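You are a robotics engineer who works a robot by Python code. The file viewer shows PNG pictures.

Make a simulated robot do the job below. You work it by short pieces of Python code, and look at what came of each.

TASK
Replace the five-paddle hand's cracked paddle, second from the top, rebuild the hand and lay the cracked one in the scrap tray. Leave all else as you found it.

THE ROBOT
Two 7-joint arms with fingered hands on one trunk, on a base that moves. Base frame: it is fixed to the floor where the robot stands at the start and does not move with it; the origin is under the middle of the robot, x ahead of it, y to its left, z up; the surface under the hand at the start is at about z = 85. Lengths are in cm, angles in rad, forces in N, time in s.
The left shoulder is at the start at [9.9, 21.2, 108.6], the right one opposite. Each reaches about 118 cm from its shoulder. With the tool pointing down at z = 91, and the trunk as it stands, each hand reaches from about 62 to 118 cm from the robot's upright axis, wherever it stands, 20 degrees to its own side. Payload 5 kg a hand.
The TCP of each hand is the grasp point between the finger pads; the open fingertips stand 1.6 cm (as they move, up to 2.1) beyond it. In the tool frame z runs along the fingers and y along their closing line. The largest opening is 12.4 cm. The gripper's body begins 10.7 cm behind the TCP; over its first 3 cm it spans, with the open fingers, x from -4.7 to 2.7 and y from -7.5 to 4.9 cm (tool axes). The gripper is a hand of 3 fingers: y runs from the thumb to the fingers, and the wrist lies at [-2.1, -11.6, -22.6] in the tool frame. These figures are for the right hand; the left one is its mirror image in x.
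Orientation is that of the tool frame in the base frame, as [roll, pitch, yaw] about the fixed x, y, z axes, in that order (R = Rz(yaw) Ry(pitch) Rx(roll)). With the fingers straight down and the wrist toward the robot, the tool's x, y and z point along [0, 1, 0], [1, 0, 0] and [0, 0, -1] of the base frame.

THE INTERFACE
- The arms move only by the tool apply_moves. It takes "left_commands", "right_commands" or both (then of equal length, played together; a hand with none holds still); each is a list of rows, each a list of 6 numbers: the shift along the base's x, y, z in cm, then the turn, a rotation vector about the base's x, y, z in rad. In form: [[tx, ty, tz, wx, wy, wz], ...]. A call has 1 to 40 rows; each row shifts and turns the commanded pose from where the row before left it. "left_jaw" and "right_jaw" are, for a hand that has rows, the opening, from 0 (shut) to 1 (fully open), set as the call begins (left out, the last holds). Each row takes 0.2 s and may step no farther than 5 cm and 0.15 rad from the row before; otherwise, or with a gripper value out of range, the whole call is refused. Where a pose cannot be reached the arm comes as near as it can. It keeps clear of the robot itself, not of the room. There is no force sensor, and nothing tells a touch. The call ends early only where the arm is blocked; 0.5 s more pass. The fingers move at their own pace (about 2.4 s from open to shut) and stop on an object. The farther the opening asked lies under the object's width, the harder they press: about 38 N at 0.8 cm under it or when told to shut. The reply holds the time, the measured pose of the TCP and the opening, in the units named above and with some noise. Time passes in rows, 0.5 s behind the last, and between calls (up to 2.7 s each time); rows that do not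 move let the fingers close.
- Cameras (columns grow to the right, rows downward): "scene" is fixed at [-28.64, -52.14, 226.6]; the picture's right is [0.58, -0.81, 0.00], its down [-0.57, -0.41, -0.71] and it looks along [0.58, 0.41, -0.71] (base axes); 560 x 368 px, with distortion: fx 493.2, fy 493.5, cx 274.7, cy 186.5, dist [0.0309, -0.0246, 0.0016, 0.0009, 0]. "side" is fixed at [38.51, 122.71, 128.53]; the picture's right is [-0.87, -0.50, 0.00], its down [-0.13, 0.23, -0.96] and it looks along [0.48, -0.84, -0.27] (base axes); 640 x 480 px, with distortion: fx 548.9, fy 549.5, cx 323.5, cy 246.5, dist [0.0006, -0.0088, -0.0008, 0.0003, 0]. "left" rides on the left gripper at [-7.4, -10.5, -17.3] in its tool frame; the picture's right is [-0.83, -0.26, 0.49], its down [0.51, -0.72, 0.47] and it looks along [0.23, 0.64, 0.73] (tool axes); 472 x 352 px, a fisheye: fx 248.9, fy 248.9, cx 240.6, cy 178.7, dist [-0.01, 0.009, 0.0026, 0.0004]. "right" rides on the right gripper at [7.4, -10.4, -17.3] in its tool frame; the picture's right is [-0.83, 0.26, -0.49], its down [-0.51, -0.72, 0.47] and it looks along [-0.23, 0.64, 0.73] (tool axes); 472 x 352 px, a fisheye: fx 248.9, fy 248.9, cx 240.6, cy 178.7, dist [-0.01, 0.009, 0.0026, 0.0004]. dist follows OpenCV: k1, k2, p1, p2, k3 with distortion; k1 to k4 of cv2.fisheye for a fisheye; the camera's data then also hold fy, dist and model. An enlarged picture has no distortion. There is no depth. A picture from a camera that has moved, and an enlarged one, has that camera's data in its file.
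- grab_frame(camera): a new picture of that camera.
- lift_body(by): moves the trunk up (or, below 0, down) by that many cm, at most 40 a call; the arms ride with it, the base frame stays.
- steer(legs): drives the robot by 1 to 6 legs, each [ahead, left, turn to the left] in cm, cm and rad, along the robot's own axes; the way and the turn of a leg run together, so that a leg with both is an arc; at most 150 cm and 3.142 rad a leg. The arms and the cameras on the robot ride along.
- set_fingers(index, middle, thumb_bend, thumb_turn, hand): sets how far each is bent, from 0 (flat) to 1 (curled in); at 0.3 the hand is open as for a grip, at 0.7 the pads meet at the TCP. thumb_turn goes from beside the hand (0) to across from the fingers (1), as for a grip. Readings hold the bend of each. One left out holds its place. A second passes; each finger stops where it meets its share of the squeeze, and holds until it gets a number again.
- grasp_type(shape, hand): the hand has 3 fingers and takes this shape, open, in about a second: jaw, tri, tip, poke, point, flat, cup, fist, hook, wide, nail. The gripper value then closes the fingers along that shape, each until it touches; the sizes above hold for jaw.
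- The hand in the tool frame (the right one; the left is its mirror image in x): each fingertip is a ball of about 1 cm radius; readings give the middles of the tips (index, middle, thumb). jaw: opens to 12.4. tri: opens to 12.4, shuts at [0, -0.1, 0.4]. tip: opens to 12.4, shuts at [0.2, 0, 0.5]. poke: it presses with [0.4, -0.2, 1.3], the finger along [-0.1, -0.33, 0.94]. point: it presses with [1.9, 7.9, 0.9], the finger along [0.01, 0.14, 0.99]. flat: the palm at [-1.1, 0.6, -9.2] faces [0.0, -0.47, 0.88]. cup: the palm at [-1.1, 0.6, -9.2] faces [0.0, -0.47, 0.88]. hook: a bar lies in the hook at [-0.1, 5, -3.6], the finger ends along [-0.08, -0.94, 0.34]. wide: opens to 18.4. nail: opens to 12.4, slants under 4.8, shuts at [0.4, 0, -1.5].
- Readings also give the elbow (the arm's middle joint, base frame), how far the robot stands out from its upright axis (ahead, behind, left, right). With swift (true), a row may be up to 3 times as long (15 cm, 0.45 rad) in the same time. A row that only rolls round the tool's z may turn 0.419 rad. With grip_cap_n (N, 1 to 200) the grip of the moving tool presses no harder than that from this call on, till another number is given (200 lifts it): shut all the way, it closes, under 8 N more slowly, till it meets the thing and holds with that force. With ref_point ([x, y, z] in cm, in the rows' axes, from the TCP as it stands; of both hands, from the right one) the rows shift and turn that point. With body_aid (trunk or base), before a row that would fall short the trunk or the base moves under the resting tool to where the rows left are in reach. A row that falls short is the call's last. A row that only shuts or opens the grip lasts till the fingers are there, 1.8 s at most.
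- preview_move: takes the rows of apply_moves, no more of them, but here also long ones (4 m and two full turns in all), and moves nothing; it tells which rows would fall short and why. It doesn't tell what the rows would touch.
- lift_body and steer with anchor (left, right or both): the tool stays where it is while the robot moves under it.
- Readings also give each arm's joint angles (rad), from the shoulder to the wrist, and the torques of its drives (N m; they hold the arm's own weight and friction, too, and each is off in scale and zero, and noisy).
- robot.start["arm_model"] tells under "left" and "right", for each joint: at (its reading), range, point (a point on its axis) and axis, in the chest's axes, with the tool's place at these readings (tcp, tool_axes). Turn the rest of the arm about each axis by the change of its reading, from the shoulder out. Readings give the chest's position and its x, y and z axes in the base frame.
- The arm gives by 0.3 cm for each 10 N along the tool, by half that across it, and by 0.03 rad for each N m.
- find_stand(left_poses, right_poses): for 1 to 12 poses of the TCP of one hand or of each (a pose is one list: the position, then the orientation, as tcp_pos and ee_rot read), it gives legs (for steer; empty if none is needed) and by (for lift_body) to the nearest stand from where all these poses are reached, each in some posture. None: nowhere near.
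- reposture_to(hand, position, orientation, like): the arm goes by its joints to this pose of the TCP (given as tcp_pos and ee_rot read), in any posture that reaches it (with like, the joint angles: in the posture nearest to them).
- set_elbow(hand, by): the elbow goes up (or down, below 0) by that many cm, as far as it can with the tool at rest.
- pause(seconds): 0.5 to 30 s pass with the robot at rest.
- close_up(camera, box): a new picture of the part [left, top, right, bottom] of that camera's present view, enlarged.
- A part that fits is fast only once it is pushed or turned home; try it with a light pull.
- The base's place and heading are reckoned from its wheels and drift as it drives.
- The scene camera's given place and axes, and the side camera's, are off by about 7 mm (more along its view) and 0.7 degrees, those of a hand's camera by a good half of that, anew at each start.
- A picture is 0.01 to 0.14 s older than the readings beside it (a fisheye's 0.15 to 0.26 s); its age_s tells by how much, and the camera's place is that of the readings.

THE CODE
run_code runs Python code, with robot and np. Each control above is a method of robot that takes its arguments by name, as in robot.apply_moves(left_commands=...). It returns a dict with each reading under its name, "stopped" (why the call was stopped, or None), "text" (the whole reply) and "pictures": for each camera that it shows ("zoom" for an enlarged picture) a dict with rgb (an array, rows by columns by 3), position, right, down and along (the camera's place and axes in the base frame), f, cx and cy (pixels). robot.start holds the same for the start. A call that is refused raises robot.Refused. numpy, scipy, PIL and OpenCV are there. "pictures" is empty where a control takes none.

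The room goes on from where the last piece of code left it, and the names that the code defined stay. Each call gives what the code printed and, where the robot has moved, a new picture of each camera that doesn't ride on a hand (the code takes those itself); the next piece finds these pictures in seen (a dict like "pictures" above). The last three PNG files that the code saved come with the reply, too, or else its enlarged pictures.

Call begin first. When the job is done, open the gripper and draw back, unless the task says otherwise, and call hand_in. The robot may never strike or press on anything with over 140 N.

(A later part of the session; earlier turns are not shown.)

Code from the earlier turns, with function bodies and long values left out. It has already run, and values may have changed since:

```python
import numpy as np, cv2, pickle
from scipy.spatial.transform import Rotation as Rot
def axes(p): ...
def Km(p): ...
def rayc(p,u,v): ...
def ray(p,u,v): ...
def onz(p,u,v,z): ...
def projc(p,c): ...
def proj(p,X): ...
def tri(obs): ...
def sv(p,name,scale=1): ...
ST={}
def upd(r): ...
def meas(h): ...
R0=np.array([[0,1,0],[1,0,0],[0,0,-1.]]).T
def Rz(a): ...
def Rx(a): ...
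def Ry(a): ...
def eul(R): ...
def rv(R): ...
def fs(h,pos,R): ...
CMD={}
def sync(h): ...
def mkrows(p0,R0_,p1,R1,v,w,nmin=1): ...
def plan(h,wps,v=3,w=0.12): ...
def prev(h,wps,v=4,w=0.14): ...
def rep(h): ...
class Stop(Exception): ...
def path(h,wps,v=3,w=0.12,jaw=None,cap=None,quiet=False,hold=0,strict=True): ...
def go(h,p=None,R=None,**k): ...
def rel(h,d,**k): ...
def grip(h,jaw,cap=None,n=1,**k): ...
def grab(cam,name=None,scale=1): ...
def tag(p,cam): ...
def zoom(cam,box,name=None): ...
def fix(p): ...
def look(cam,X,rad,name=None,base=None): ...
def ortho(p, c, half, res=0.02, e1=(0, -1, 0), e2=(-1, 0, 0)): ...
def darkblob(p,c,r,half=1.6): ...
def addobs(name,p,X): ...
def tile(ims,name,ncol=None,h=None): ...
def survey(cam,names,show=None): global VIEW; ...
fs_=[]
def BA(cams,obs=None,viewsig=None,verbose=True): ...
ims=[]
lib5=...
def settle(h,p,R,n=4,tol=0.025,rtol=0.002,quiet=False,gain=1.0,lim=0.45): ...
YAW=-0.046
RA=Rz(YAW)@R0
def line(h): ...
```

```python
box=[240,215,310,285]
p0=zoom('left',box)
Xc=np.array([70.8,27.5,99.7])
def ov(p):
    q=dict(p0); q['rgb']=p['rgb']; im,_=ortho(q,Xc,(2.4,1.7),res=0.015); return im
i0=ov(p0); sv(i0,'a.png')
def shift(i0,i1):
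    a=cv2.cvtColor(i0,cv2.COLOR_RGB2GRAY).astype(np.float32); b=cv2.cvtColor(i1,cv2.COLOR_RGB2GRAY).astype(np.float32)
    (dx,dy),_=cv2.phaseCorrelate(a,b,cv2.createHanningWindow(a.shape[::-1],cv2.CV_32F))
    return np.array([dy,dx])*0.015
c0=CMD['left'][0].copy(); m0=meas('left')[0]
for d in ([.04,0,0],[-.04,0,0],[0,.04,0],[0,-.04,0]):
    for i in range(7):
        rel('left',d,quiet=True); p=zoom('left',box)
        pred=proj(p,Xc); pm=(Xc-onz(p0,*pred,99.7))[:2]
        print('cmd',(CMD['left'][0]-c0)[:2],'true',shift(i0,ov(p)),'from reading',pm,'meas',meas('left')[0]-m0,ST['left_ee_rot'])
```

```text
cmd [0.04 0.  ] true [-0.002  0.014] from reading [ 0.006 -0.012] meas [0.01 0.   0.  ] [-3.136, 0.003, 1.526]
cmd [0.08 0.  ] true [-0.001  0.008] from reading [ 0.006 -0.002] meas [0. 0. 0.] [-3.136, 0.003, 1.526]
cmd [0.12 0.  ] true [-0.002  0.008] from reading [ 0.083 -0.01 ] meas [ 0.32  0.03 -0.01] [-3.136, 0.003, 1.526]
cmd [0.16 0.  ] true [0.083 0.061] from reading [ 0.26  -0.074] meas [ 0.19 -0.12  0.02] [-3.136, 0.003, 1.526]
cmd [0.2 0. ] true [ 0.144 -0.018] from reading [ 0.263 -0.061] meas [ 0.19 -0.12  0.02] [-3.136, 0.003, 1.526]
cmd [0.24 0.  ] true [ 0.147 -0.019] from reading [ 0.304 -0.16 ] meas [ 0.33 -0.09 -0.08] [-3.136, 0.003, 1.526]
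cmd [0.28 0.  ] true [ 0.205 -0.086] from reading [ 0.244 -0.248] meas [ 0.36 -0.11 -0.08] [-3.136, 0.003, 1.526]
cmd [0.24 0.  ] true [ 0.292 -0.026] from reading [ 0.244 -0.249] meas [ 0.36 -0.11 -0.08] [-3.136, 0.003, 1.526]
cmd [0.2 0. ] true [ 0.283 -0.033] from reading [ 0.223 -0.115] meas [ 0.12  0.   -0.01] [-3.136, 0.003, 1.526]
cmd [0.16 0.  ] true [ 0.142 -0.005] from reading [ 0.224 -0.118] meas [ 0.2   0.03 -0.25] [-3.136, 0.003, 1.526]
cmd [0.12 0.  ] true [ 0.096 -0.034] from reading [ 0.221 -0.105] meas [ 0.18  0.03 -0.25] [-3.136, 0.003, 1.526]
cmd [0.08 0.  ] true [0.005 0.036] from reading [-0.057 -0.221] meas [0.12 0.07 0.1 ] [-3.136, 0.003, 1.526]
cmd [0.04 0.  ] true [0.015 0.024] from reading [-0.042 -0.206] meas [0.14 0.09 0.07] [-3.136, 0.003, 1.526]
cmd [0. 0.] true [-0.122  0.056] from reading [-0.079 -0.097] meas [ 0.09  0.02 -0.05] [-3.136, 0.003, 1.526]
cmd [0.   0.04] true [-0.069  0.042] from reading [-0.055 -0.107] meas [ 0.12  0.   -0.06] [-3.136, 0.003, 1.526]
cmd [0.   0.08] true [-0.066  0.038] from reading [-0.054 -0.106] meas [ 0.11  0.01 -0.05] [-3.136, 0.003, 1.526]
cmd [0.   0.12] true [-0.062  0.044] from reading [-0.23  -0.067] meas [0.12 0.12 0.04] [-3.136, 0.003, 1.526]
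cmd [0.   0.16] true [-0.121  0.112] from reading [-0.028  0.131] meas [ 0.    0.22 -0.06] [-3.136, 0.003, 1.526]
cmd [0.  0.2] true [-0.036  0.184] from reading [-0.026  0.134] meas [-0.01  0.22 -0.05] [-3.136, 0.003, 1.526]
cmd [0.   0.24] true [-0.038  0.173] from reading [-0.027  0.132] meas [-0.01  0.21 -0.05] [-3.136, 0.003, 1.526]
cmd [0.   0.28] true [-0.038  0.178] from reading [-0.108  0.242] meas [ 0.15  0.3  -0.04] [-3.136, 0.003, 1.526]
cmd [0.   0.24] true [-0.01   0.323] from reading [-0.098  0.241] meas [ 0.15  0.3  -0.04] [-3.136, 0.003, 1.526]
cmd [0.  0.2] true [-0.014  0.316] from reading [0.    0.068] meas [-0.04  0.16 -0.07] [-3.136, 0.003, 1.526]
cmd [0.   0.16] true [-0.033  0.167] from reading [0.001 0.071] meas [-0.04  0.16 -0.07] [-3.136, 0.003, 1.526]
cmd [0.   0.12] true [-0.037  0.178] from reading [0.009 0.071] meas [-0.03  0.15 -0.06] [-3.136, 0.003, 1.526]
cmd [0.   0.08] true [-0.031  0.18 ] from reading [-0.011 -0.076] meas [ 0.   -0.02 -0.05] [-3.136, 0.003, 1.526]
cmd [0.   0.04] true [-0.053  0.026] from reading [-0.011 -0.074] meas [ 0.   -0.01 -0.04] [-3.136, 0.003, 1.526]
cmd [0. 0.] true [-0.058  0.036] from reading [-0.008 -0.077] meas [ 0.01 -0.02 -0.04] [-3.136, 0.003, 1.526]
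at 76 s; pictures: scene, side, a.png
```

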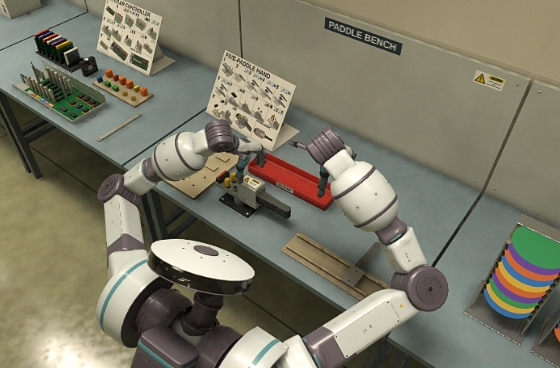

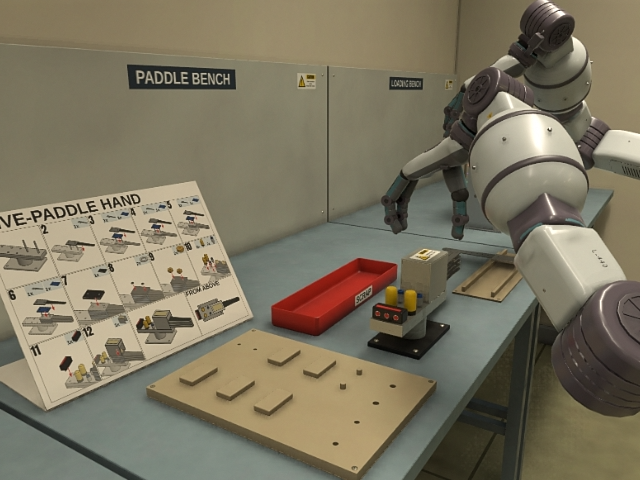

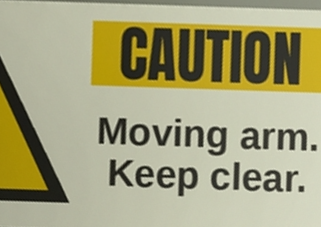

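```python
def rest(t=0.8): return upd(robot.pause(seconds=t))
rest()
p0=zoom('left',box); i0=ov(p0)
c0=CMD['left'][0].copy(); m0=meas('left')[0]
for d in ([.04,0,0],[-.04,0,0],[0,.04,0],[0,-.04,0]):
    for i in range(6):
        r=rel('left',d,quiet=True); m1=meas('left')[0]; t1=r['time']; rest(); p=zoom('left',box)
        pred=proj(p,Xc); pm=(Xc-onz(p0,*pred,99.7))[:2]
        print(t1,'cmd',(CMD['left'][0]-c0)[:2],'true',shift(i0,ov(p)),'from reading',pm,'meas',m1-m0,meas('left')[0]-m0,ST['left_ee_rot'],p['position']-p0['position'])
```

```text
77.5 cmd [0.04 0.  ] true [ 0.063 -0.085] from reading [ 0.053 -0.155] meas [ 0.09 -0.13  0.01] [ 0.09 -0.13  0.02] [-3.136, 0.003, 1.526] [ 0.06 -0.14 -0.  ]
78.8 cmd [0.08 0.  ] true [ 0.141 -0.019] from reading [0.106 0.06 ] meas [ 0.25  0.03 -0.07] [ 0.24  0.02 -0.07] [-3.136, 0.003, 1.526] [0.09 0.05 0.06]
79.9 cmd [0.12 0.  ] true [ 0.141 -0.019] from reading [0.106 0.06 ] meas [ 0.24  0.02 -0.07] [ 0.25  0.02 -0.07] [-3.136, 0.003, 1.526] [0.09 0.05 0.06]
81.0 cmd [0.16 0.  ] true [ 0.143 -0.027] from reading [0.105 0.06 ] meas [ 0.24  0.02 -0.07] [ 0.24  0.02 -0.07] [-3.136, 0.003, 1.526] [0.09 0.05 0.06]
82.5 cmd [0.2 0. ] true [0.244 0.001] from reading [0.289 0.054] meas [ 0.27 -0.03  0.01] [ 0.25 -0.02  0.02] [-3.136, 0.003, 1.526] [ 0.22 -0.02  0.15]
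83.5 cmd [0.24 0.  ] true [ 0.246 -0.002] from reading [0.289 0.054] meas [ 0.25 -0.02  0.01] [ 0.25 -0.02  0.02] [-3.136, 0.003, 1.526] [ 0.22 -0.02  0.15]
84.6 cmd [0.2 0. ] true [ 0.246 -0.003] from reading [0.288 0.054] meas [ 0.25 -0.02  0.01] [ 0.25 -0.02  0.02] [-3.136, 0.003, 1.526] [ 0.22 -0.02  0.15]
85.7 cmd [0.16 0.  ] true [ 0.246 -0.002] from reading [0.289 0.054] meas [ 0.25 -0.02  0.01] [ 0.25 -0.02  0.02] [-3.136, 0.003, 1.526] [ 0.22 -0.02  0.15]
87.0 cmd [0.12 0.  ] true [ 0.166 -0.055] from reading [ 0.189 -0.021] meas [ 0.19 -0.03 -0.04] [ 0.19 -0.03 -0.05] [-3.136, 0.003, 1.526] [ 0.14 -0.05  0.13]
88.1 cmd [0.08 0.  ] true [ 0.166 -0.057] from reading [ 0.189 -0.021] meas [ 0.19 -0.03 -0.04] [ 0.19 -0.03 -0.05] [-3.136, 0.003, 1.526] [ 0.14 -0.05  0.13]
89.2 cmd [0.04 0.  ] true [ 0.167 -0.055] from reading [ 0.19  -0.021] meas [ 0.19 -0.03 -0.04] [ 0.19 -0.03 -0.04] [-3.136, 0.003, 1.526] [ 0.14 -0.05  0.13]
90.5 cmd [0. 0.] true [ 0.024 -0.038] from reading [0.034 0.021] meas [ 0.02 -0.04 -0.08] [ 0.02 -0.03 -0.08] [-3.136, 0.003, 1.526] [-0.02 -0.04  0.1 ]
91.7 cmd [0.   0.04] true [-0.019 -0.063] from reading [-0.003  0.001] meas [-0.01 -0.11 -0.04] [-0.01 -0.1  -0.04] [-3.136, 0.003, 1.526] [ 0.05 -0.02 -0.  ]
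92.9 cmd [0.   0.08] true [ 0.064 -0.008] from reading [ 0.15  -0.101] meas [ 0.15 -0.02 -0.07] [ 0.14 -0.04 -0.07] [-3.136, 0.003, 1.526] [ 0.11 -0.13  0.07]
94.1 cmd [0.   0.12] true [0.007 0.072] from reading [0.023 0.122] meas [ 0.12  0.1  -0.1 ] [ 0.12  0.1  -0.1 ] [-3.136, 0.003, 1.526] [0.02 0.12 0.04]
95.2 cmd [0.   0.16] true [0.007 0.073] from reading [0.024 0.123] meas [ 0.11  0.1  -0.1 ] [ 0.11  0.1  -0.1 ] [-3.136, 0.003, 1.526] [0.02 0.12 0.04]
96.4 cmd [0.  0.2] true [-0.052  0.15 ] from reading [-0.099  0.095] meas [-0.09  0.21 -0.08] [-0.09  0.21 -0.08] [-3.136, 0.003, 1.526] [-0.09  0.11 -0.11]
97.5 cmd [0.   0.24] true [-0.049  0.149] from reading [-0.097  0.095] meas [-0.09  0.21 -0.08] [-0.09  0.2  -0.08] [-3.136, 0.003, 1.526] [-0.09  0.11 -0.11]
98.6 cmd [0.  0.2] true [-0.051  0.15 ] from reading [-0.098  0.095] meas [-0.09  0.2  -0.08] [-0.09  0.21 -0.08] [-3.136, 0.003, 1.526] [-0.09  0.11 -0.11]
100.0 cmd [0.   0.16] true [0.007 0.073] from reading [-0.04   0.024] meas [-0.07  0.13 -0.04] [-0.06  0.13 -0.04] [-3.136, 0.003, 1.526] [-0.06 -0.01  0.02]
101.1 cmd [0.   0.12] true [0.009 0.073] from reading [-0.041  0.024] meas [-0.06  0.13 -0.04] [-0.06  0.13 -0.04] [-3.136, 0.003, 1.526] [-0.06 -0.01  0.02]
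102.2 cmd [0.   0.08] true [0.008 0.072] from reading [-0.04   0.024] meas [-0.06  0.13 -0.04] [-0.06  0.13 -0.04] [-3.136, 0.003, 1.526] [-0.06 -0.01  0.02]
103.4 cmd [0.   0.04] true [-0.027  0.041] from reading [-0.022 -0.065] meas [0.01 0.05 0.06] [0.02 0.04 0.05] [-3.136, 0.003, 1.526] [-0.08 -0.06  0.01]
104.7 cmd [0. 0.] true [-0.009 -0.068] from reading [ 0.032 -0.021] meas [0.08 0.05 0.09] [0.09 0.05 0.09] [-3.136, 0.003, 1.526] [-0.   -0.08  0.06]
at 106 s; pictures: scene, side, 321_zoom.png, 324_zoom.png, 327_zoom.png
```

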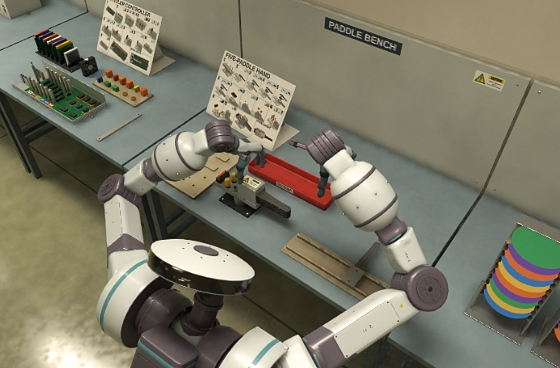

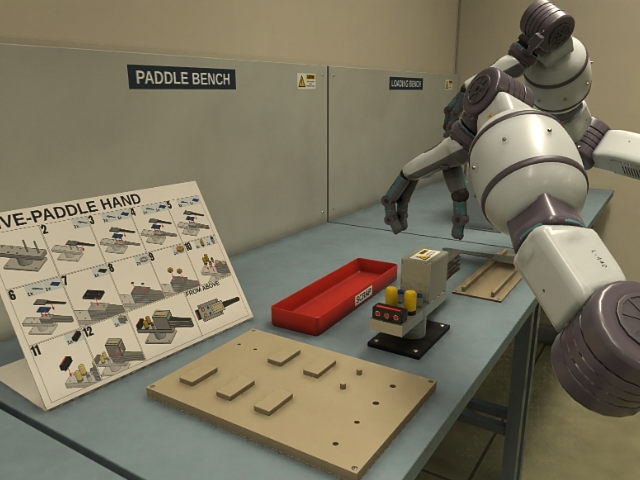

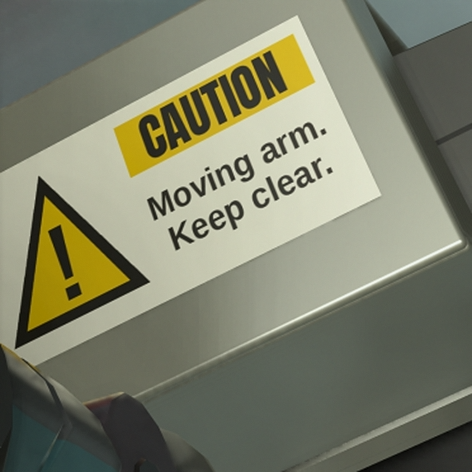

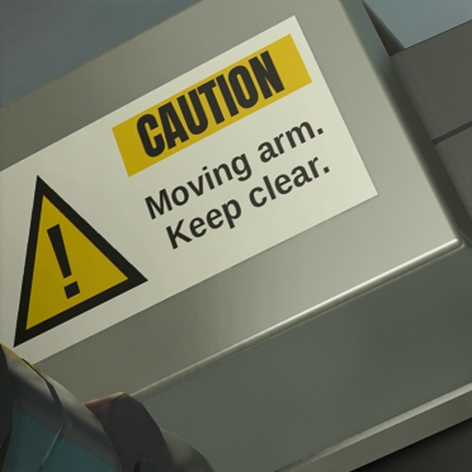

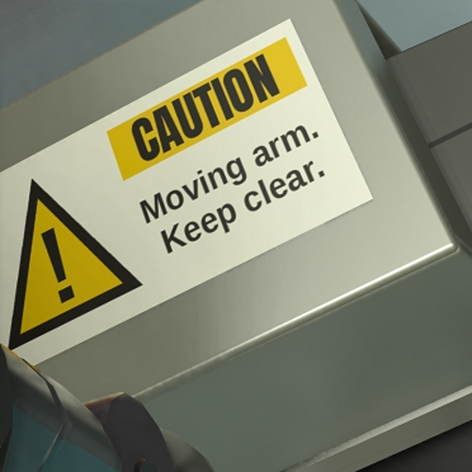

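```python
go('left',[70.8,28.0,101.5],RA)
go('left',[70.8,28.0,97.8],RA,v=1); rest()
f=grab('left'); a=look('left',[70.8,28,98],8,base=f); b=look('side',[70.8,28,98],9); c=look('scene',[70.8,28,98],9)
tile([a,b,c],'a.png',h=472); print(ST['left_fingertips'],ST['left_joint torques'])
```

```text
left p=[ 71.02  28.06 101.5 ] err=[0.22 0.06 0.  ] rerr=[ 0.005 -0.003  0.002] open=8.90
left p=[70.93 28.08 97.63] err=[ 0.13  0.08 -0.17] rerr=[ 0.005 -0.003  0.002] open=8.90
[[-0.72, 5.36, 0.52], [1.49, 5.6, 0.49], [0.0, -5.59, 0.39]] [26.9, 9.81, 15.55, 3.39, -0.85, 1.08, -0.09]
at 108 s; pictures: scene, side
```

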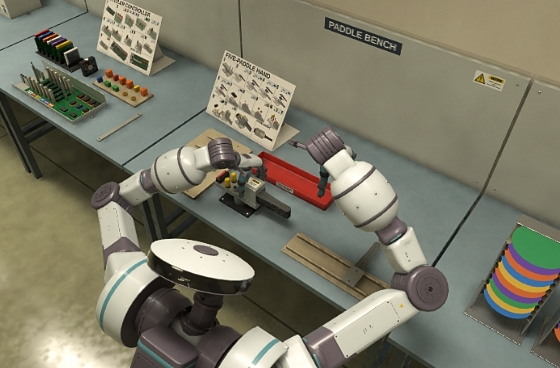

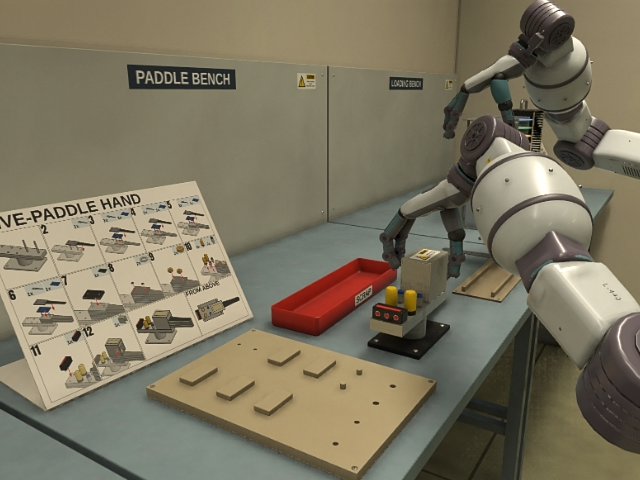

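View /workdir/runs/start0/a.png

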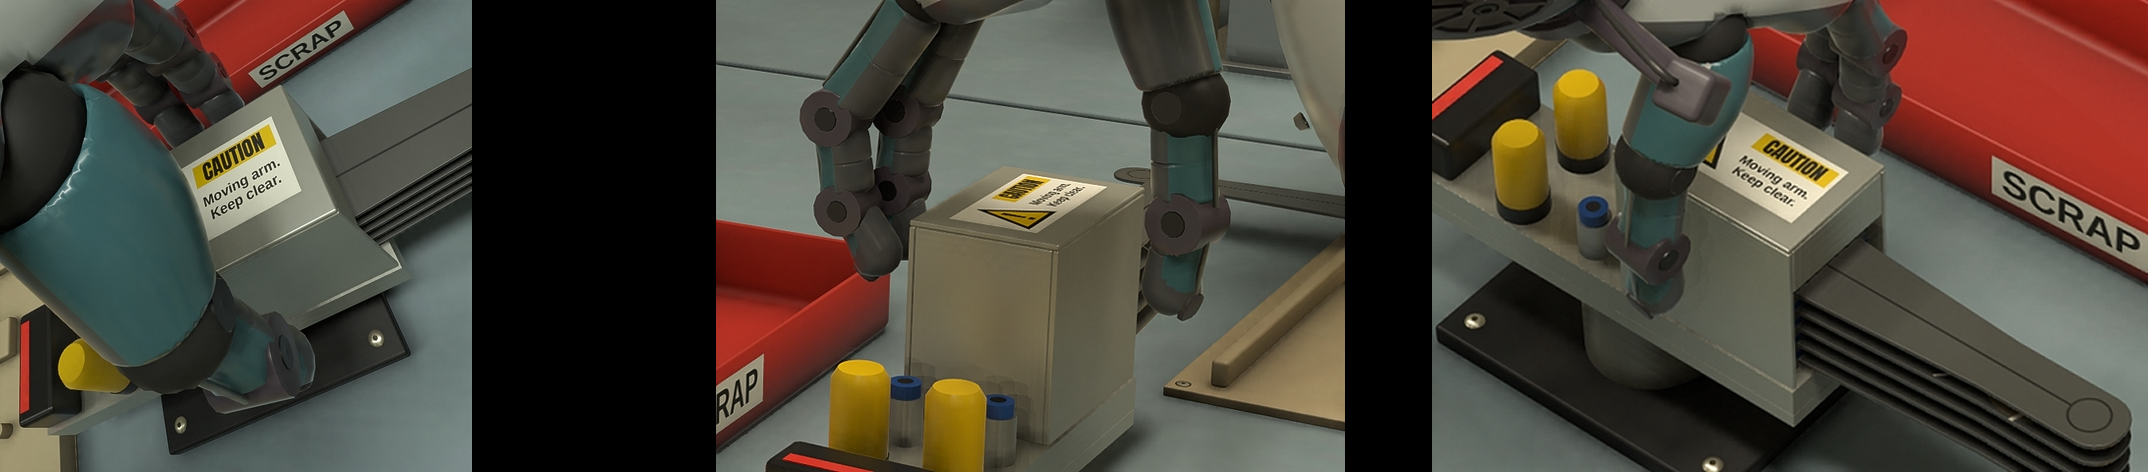

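```python
def row(ims,name,h=420):
    ims=[i['rgb'] if isinstance(i,dict) else i for i in ims]
    o=np.hstack([cv2.resize(i,(int(round(i.shape[1]*h/i.shape[0])),h),interpolation=cv2.INTER_CUBIC if i.shape[0]<h else cv2.INTER_AREA) for i in ims])
    if o.shape[1]>1900: o=cv2.resize(o,(1900,int(o.shape[0]*1900/o.shape[1])),interpolation=cv2.INTER_AREA)
    sv(o,name)
def info(h): print(h,'open',ST[h+'_opening'],'tips',ST[h+'_fingertips'],'tq',ST[h+'_joint torques'])
grip('left',0,cap=20,n=4); rest(); info('left')
COVER0=CMD['left']; coverpic0=look('left',[70.8,28,98],6)
rel('left',[0,0,1.0],v=0.25); rest(); info('left')
a=look('left',[70.8,28,98],7); b=look('side',[70.8,28,97],7); row([coverpic0,a,b],'a.png')
```

```text
left p=[70.96 28.08 97.63] err=[ 0.16  0.08 -0.17] rerr=[ 0.004 -0.001  0.002] open=5.17
left open 5.17 tips [[-0.94, 3.6, 0.53], [1.64, 3.54, 0.48], [-0.04, -3.73, 0.34]] tq [26.36, 10.53, 15.95, 4.23, -0.66, 0.94, -0.08]
left p=[70.93 28.09 98.69] err=[ 0.13  0.09 -0.11] rerr=[ 0.002 -0.001  0.002] open=5.10
left open 5.1 tips [[-0.97, 3.49, 0.58], [1.64, 3.54, 0.48], [-0.04, -3.73, 0.34]] tq [27.34, 10.51, 16.3, 3.76, -0.99, 1.17, -0.05]
at 114 s; pictures: scene, side, a.png
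```

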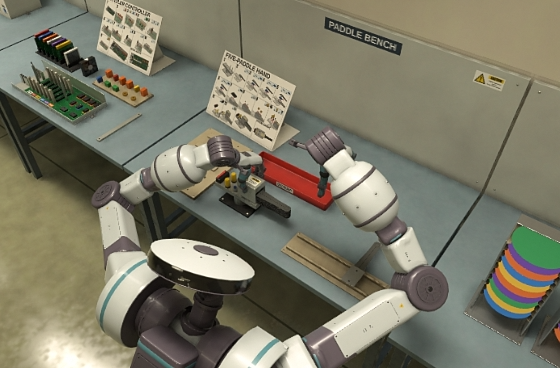

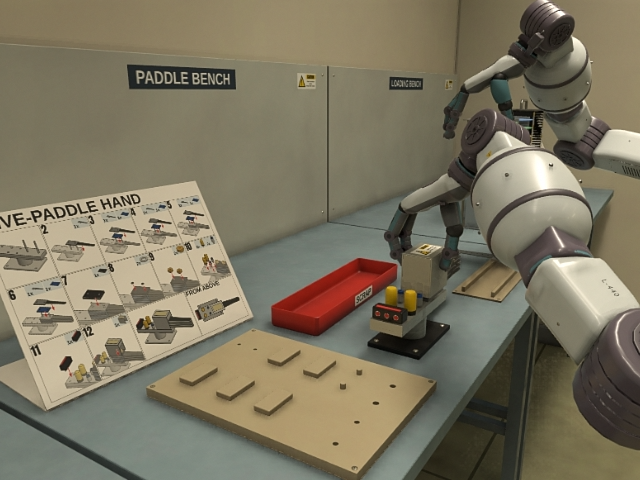

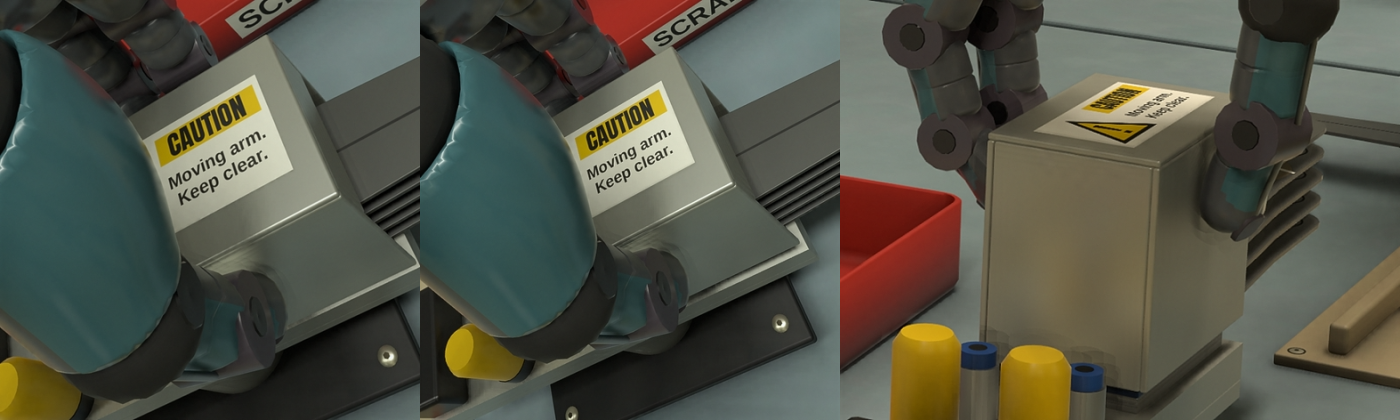

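```python
rel('left',[0,0,3.0],v=0.4); rest(); info('left')
a=look('left',[70.8,28,100],8); b=look('side',[70.8,28,98],8); c_=look('scene',[70.8,28,98],8); row([a,b,c_],'a.png')
```

```text
left p=[ 71.1   28.13 101.73] err=[ 0.3   0.13 -0.07] rerr=[ 0.002 -0.003  0.001] open=5.10
left open 5.1 tips [[-0.81, 3.49, 0.51], [1.53, 3.5, 0.45], [-0.04, -3.73, 0.34]] tq [28.4, 8.45, 16.12, 3.07, -0.84, 1.12, -0.09]
at 116 s; pictures: scene, side, a.png
```

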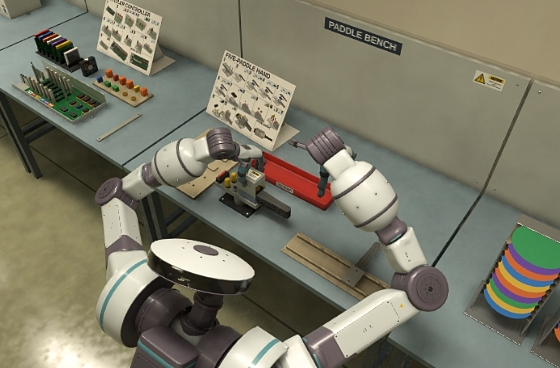

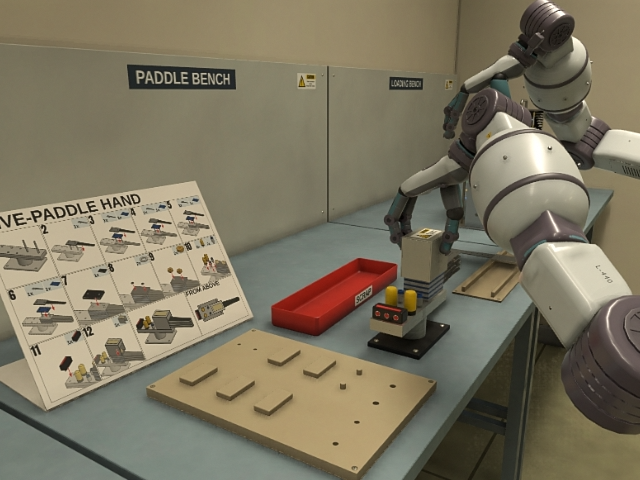

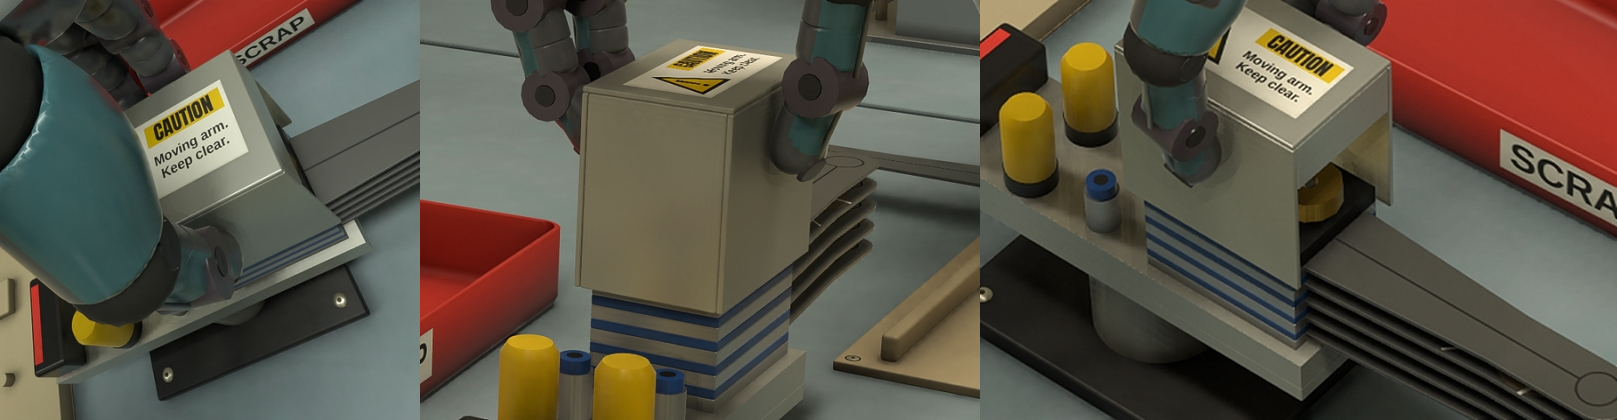

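```python
rel('left',[0,0,4.0],v=0.5); rel('left',[0,0,4.0],v=1.5)
print(prev('left',[([70,81.5,109.8],None),([70,81.5,90.5],None)]))
go('left',[70,81.5,109.8],None,v=3); go('left',[70,81.5,93],None,v=2); rest(); info('left')
a=look('left',[70,81.5,90],10); b=look('side',[70,81.5,90],9); c_=look('scene',[70,81.5,90],12); row([a,b,c_],'a.png')
b=look('side',[70.8,28,95],5); c_=look('scene',[70.8,28,95],7); row([b,c_],'b.png',h=480)
```

```text
left p=[ 70.88  28.   105.79] err=[ 0.08  0.   -0.01] rerr=[ 0.002 -0.003  0.001] open=5.10
left p=[ 70.89  28.11 109.78] err=[ 0.09  0.11 -0.02] rerr=[ 0.003 -0.001 -0.001] open=5.10
every row is in reach
left fingertips at the last pose, as now bent (base frame): [[73.6, 80.6, 90.0], [73.8, 82.9, 90.0], [66.4, 81.8, 90.1]]
left p=[ 70.22  81.57 109.89] err=[0.22 0.07 0.09] rerr=[-0.003 -0.001  0.001] open=5.09
left p=[70.3  81.58 93.01] err=[0.3  0.08 0.01] rerr=[ 0.004 -0.002  0.003] open=5.09
left open 5.09 tips [[-0.81, 3.49, 0.51], [1.53, 3.5, 0.45], [-0.04, -3.73, 0.34]] tq [19.56, 28.45, 17.69, 7.03, 0.49, 1.29, -0.06]
at 127 s; pictures: scene, side, a.png, b.png
```

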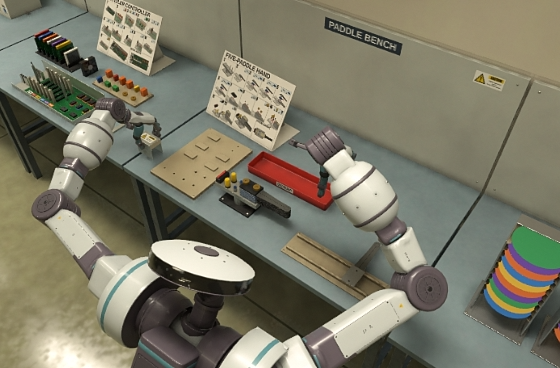

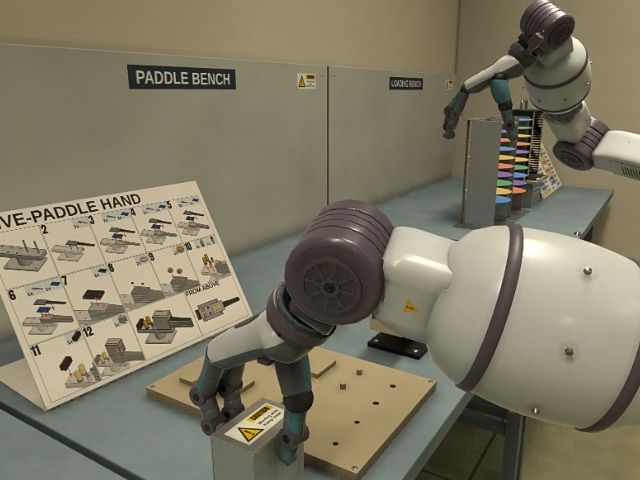

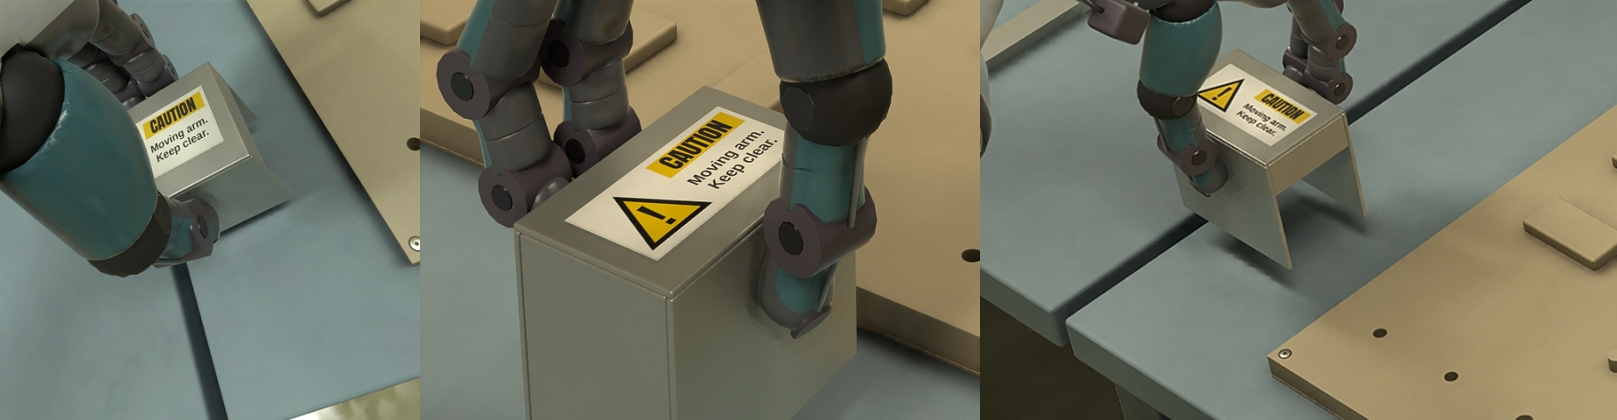

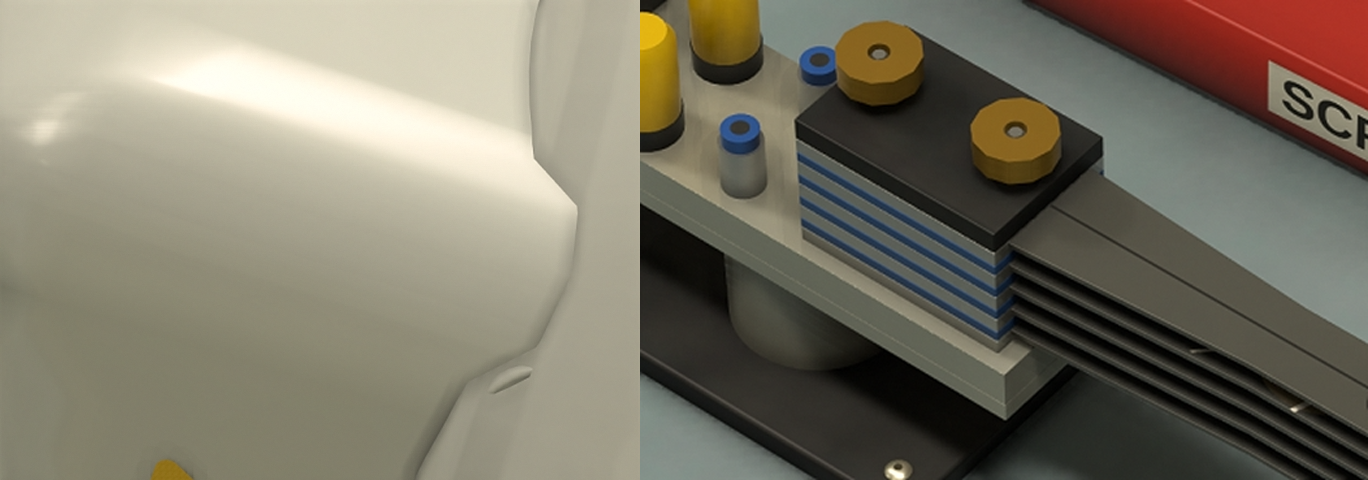

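```python
def omap(p,c,half,res,name=None,step=1.0,lab=2,e1=(0,-1,0),e2=(-1,0,0),ticks=True):
    im,X=ortho(p,c,half,res,e1,e2); im=im.copy(); e1=np.array(e1,float); e2=np.array(e2,float)
    k1=np.argmax(abs(e1)); k2=np.argmax(abs(e2)); H,W=im.shape[:2]
    if ticks:
        a=X[H//2,:,k1]; b=X[:,W//2,k2]
        for t in np.arange(np.ceil(a.min()/step),a.max()/step):
            u=int(round(np.argmin(abs(a-t*step)))); big=(t%lab==0); cv2.line(im,(u,0),(u,10 if big else 5),(255,255,0),1); cv2.line(im,(u,H-1),(u,H-(10 if big else 5)),(255,255,0),1)
            if big: cv2.putText(im,'%g'%(t*step),(u-10,22),0,0.38,(255,255,0),1,cv2.LINE_AA)
        for t in np.arange(np.ceil(b.min()/step),b.max()/step):
            v=int(round(np.argmin(abs(b-t*step)))); big=(t%lab==0); cv2.line(im,(0,v),(10 if big else 5,v),(255,255,0),1); cv2.line(im,(W-1,v),(W-(10 if big else 5),v),(255,255,0),1)
            if big: cv2.putText(im,'%g'%(t*step),(12,v+4),0,0.38,(255,255,0),1,cv2.LINE_AA)
    if name: sv(im,name)
    return im
for q_ in fs_: fix(q_)
a=omap(fs_[0],[80,68,86.6],(20,20),0.06,lab=5); b=omap(fs_[0],[80,68,85],(20,20),0.06,lab=5)
row([a,b],'a.png',h=a.shape[0])
```

```text
at 127 s; pictures: a.png
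```

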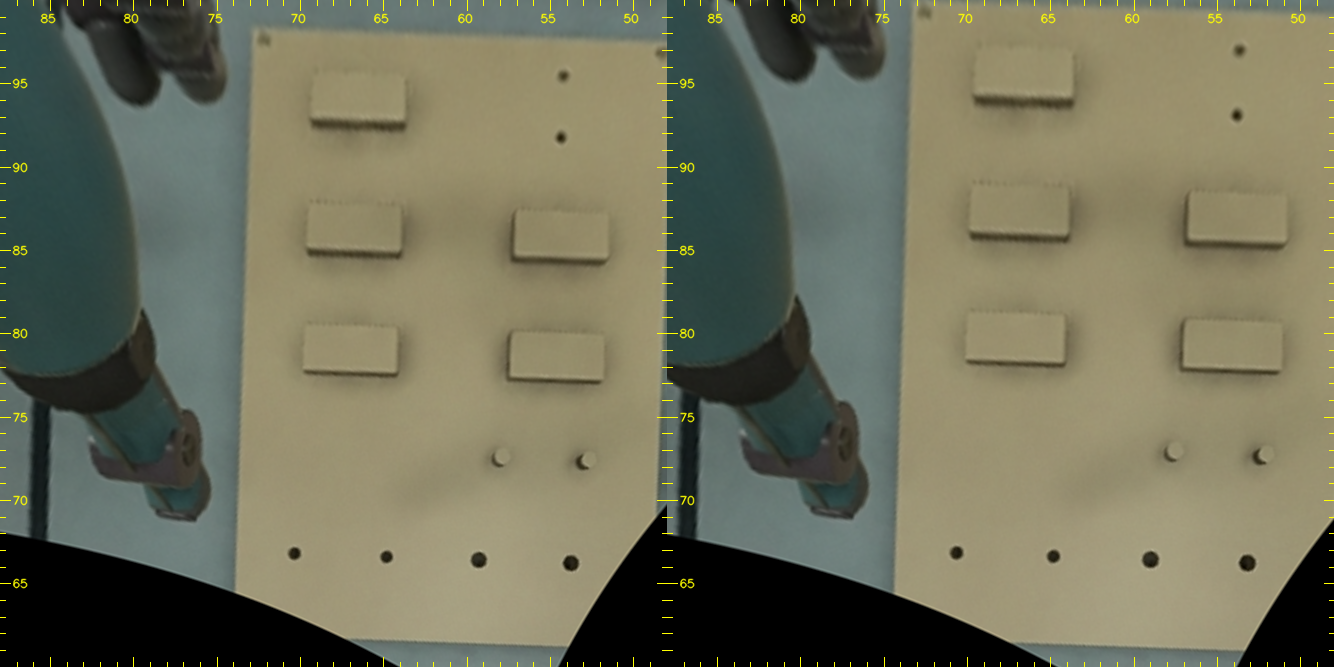

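```python
go('left',[70,79.8,93],None,v=1); go('left',[70,79.8,91.4],None,v=0.5); rest(); info('left')
for z in (91.1,90.8,90.6,90.4):
    go('left',[70,79.8,z],None,v=0.3); rest(0.5); print(z,ST['left_joint torques'])
a=look('left',[70,78,87],6); b=look('scene',[70,79.8,87],7); row([a,b],'a.png',h=472)
```

```text
left p=[70.29 79.85 92.9 ] err=[ 0.29  0.05 -0.1 ] rerr=[0.004 0.    0.003] open=5.09
left p=[70.25 79.85 91.21] err=[ 0.25  0.05 -0.19] rerr=[0.004 0.    0.003] open=5.09
left open 5.09 tips [[-0.81, 3.49, 0.51], [1.53, 3.5, 0.45], [-0.04, -3.73, 0.34]] tq [18.54, 30.18, 18.02, 5.41, 0.43, 1.32, -0.09]
left p=[70.31 79.78 91.09] err=[ 0.31 -0.02 -0.01] rerr=[ 0.002 -0.002  0.003] open=5.05
91.1 [18.48, 30.8, 18.41, 5.64, 0.48, 1.29, -0.09]
left p=[70.11 79.85 90.73] err=[ 0.11  0.05 -0.07] rerr=[ 0.004 -0.002  0.003] open=5.02
90.8 [18.63, 30.75, 17.8, 5.84, 0.33, 1.29, -0.03]
left p=[70.1  79.84 90.68] err=[0.1  0.04 0.08] rerr=[ 0.004 -0.002  0.003] open=5.02
90.6 [16.99, 29.49, 16.46, 5.0, 0.27, 0.94, -0.07]
left p=[70.2  79.79 90.65] err=[ 0.2  -0.01  0.25] rerr=[ 0.004 -0.004  0.003] open=5.02
90.4 [16.1, 29.39, 16.15, 4.81, -0.05, 1.04, -0.15]
at 133 s; pictures: scene, side, a.png
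```

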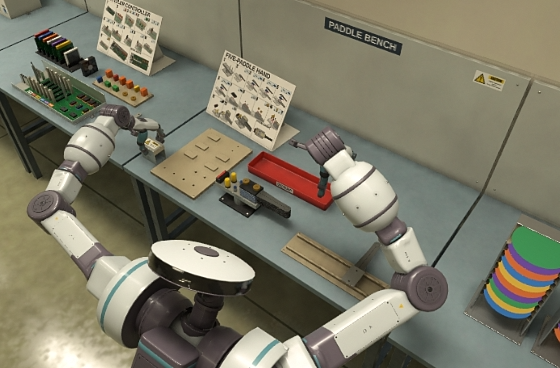

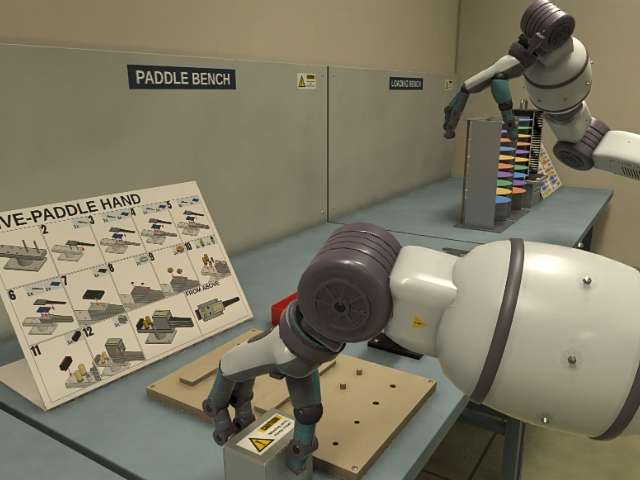

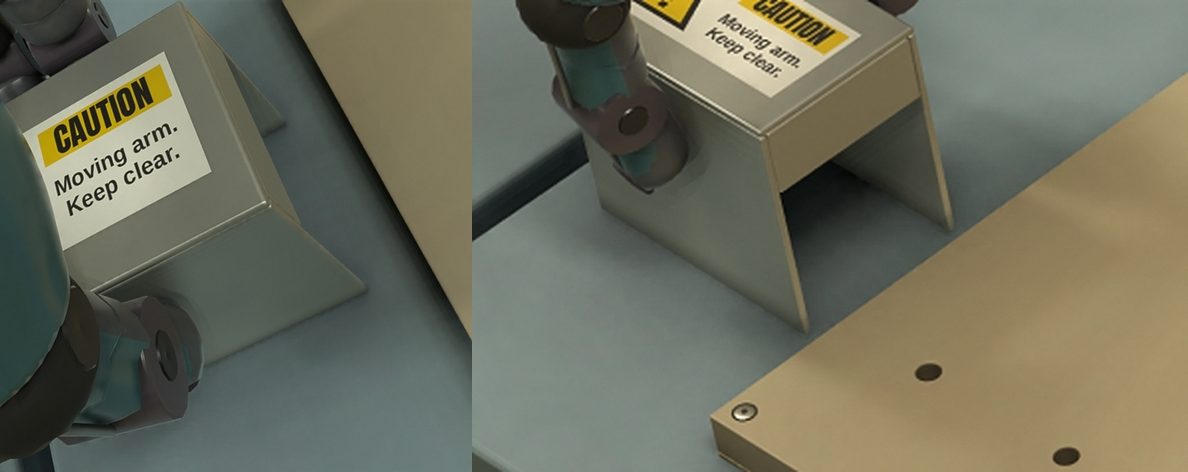

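```python
go('left',[70,79.8,90.65],None); grip('left',9/12.4,n=4); rest(0.5)
COVER1=CMD['left']
go('left',[70,79.8,108],None,v=2)
go('left',[71,38,106],RA,v=3,jaw=1); rest()
f=grab('left'); W1=look('left',[70.8,28.3,96],5,base=f); sv(W1,'a.png',2)
SV1=look('side',[70.8,28,96],4.5,'b.png')
```

```text
left p=[70.32 79.98 90.74] err=[0.32 0.18 0.09] rerr=[ 0.004 -0.002  0.003] open=5.02
left p=[70.32 79.98 90.73] err=[0.32 0.18 0.08] rerr=[ 0.004 -0.002  0.003] open=8.85
left p=[ 70.09  79.87 107.83] err=[ 0.09  0.07 -0.17] rerr=[ 0.002 -0.002  0.003] open=8.86
left p=[ 71.27  38.08 106.07] err=[0.27 0.08 0.07] rerr=[ 0.006 -0.002  0.003] open=12.21
at 143 s; pictures: scene, side, a.png, b.png
```

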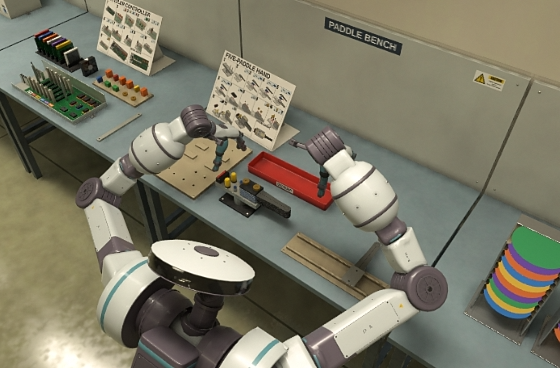

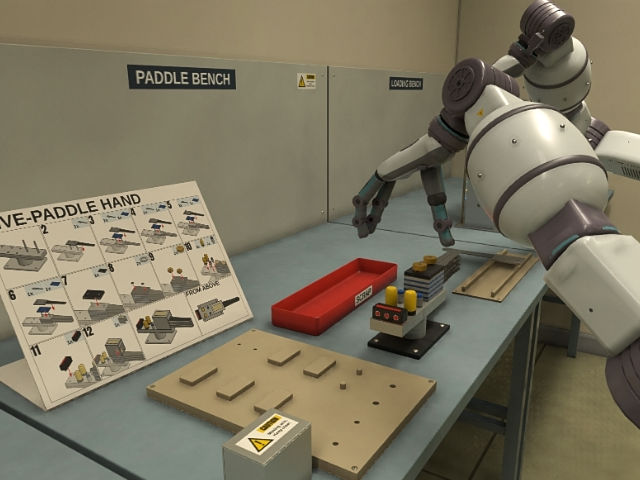

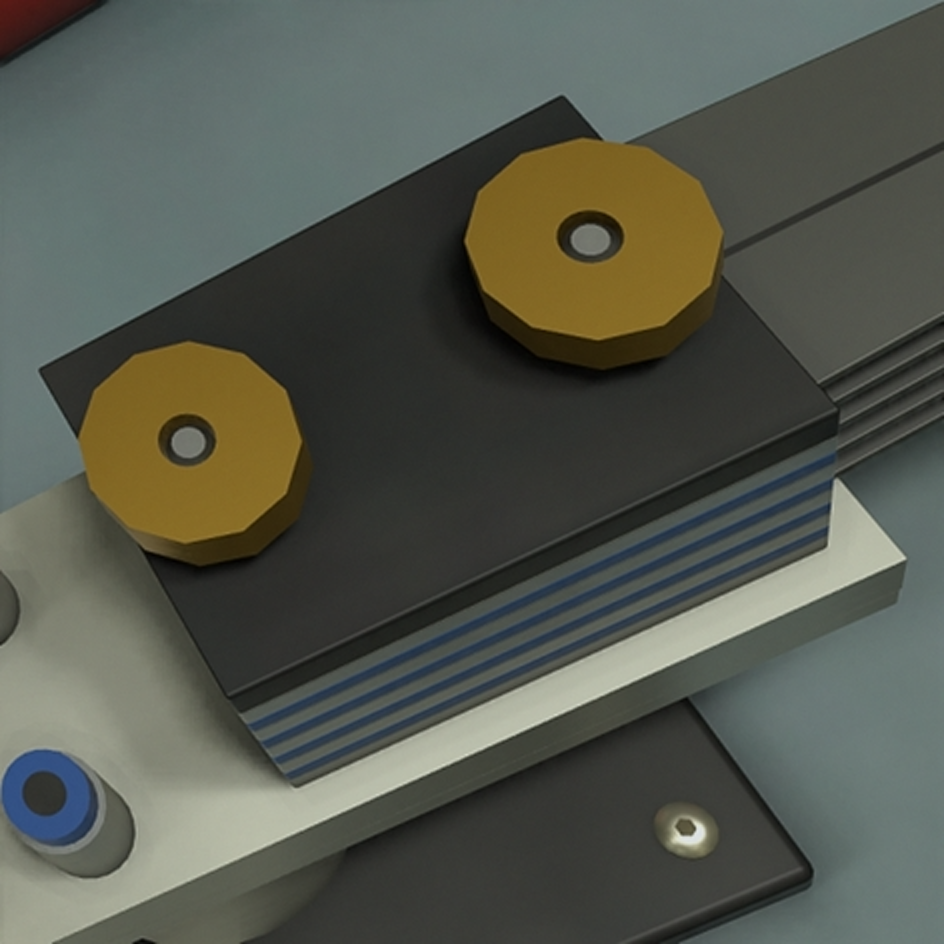

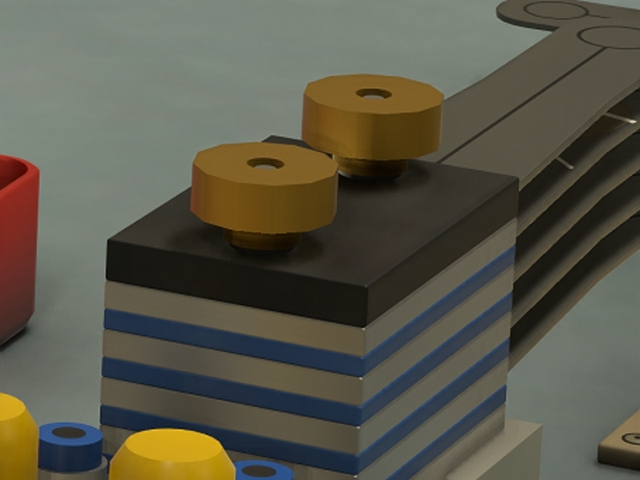

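```python
RR=Rz(np.pi/2)@R0
print(prev('right',[([74,-4,108],Rz(np.pi/4)@R0),([80,4,100],RR)]))
print(prev('right',[([74,-4,108],Rz(np.pi/4)@R0),([82,8,95],RR)]))
print(prev('right',[([74,-4,108],R0),([71,20,106],R0),([71,28,96],R0)]))
```

```text
every row is in reach
right fingertips at the last pose, as now bent (base frame): [[79.1, 11.1, 99.6], [81.6, 11.1, 99.5], [80.0, -3.2, 99.8]]
every row is in reach
right fingertips at the last pose, as now bent (base frame): [[81.1, 15.1, 94.6], [83.6, 15.1, 94.5], [82.0, 0.8, 94.8]]
every row is in reach
right fingertips at the last pose, as now bent (base frame): [[78.1, 28.9, 95.6], [78.1, 26.4, 95.5], [63.8, 28.0, 95.8]]
at 143 s; pictures: scene, side
```

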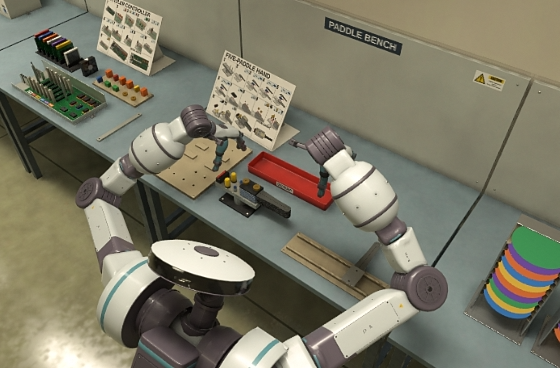

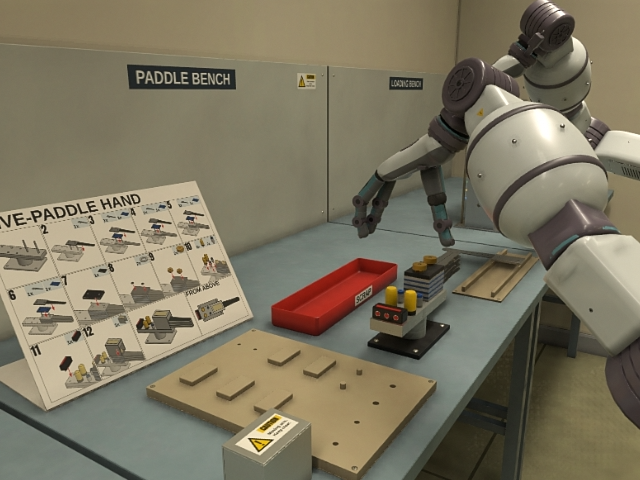

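```python
go('left',[63,30,104],RA); rest()
f=grab('left'); W2=look('left',[70.8,29.5,96],6.5,base=f); sv(W2,'a.png',2)
go('left',[80,34,103],Rz(-0.2)@R0); rest()
f=grab('left'); W3=look('left',[70.8,29.5,96],6.5,base=f); sv(f,'b.png',1)
go('left',[72,44,104],Rz(-0.5)@R0); rest()
f=grab('left'); W4=look('left',[70.8,31,95],7,base=f); sv(W4,'c.png',2)
```

```text
left p=[ 63.3   30.03 104.13] err=[0.3  0.03 0.13] rerr=[ 0.004 -0.005  0.004] open=12.21
left p=[ 80.36  34.2  103.09] err=[0.36 0.2  0.09] rerr=[0.    0.001 0.001] open=12.21
left p=[ 72.32  44.01 104.13] err=[0.32 0.01 0.13] rerr=[-0.004 -0.003  0.003] open=12.21
at 149 s; pictures: scene, side, a.png, b.png, c.png
```

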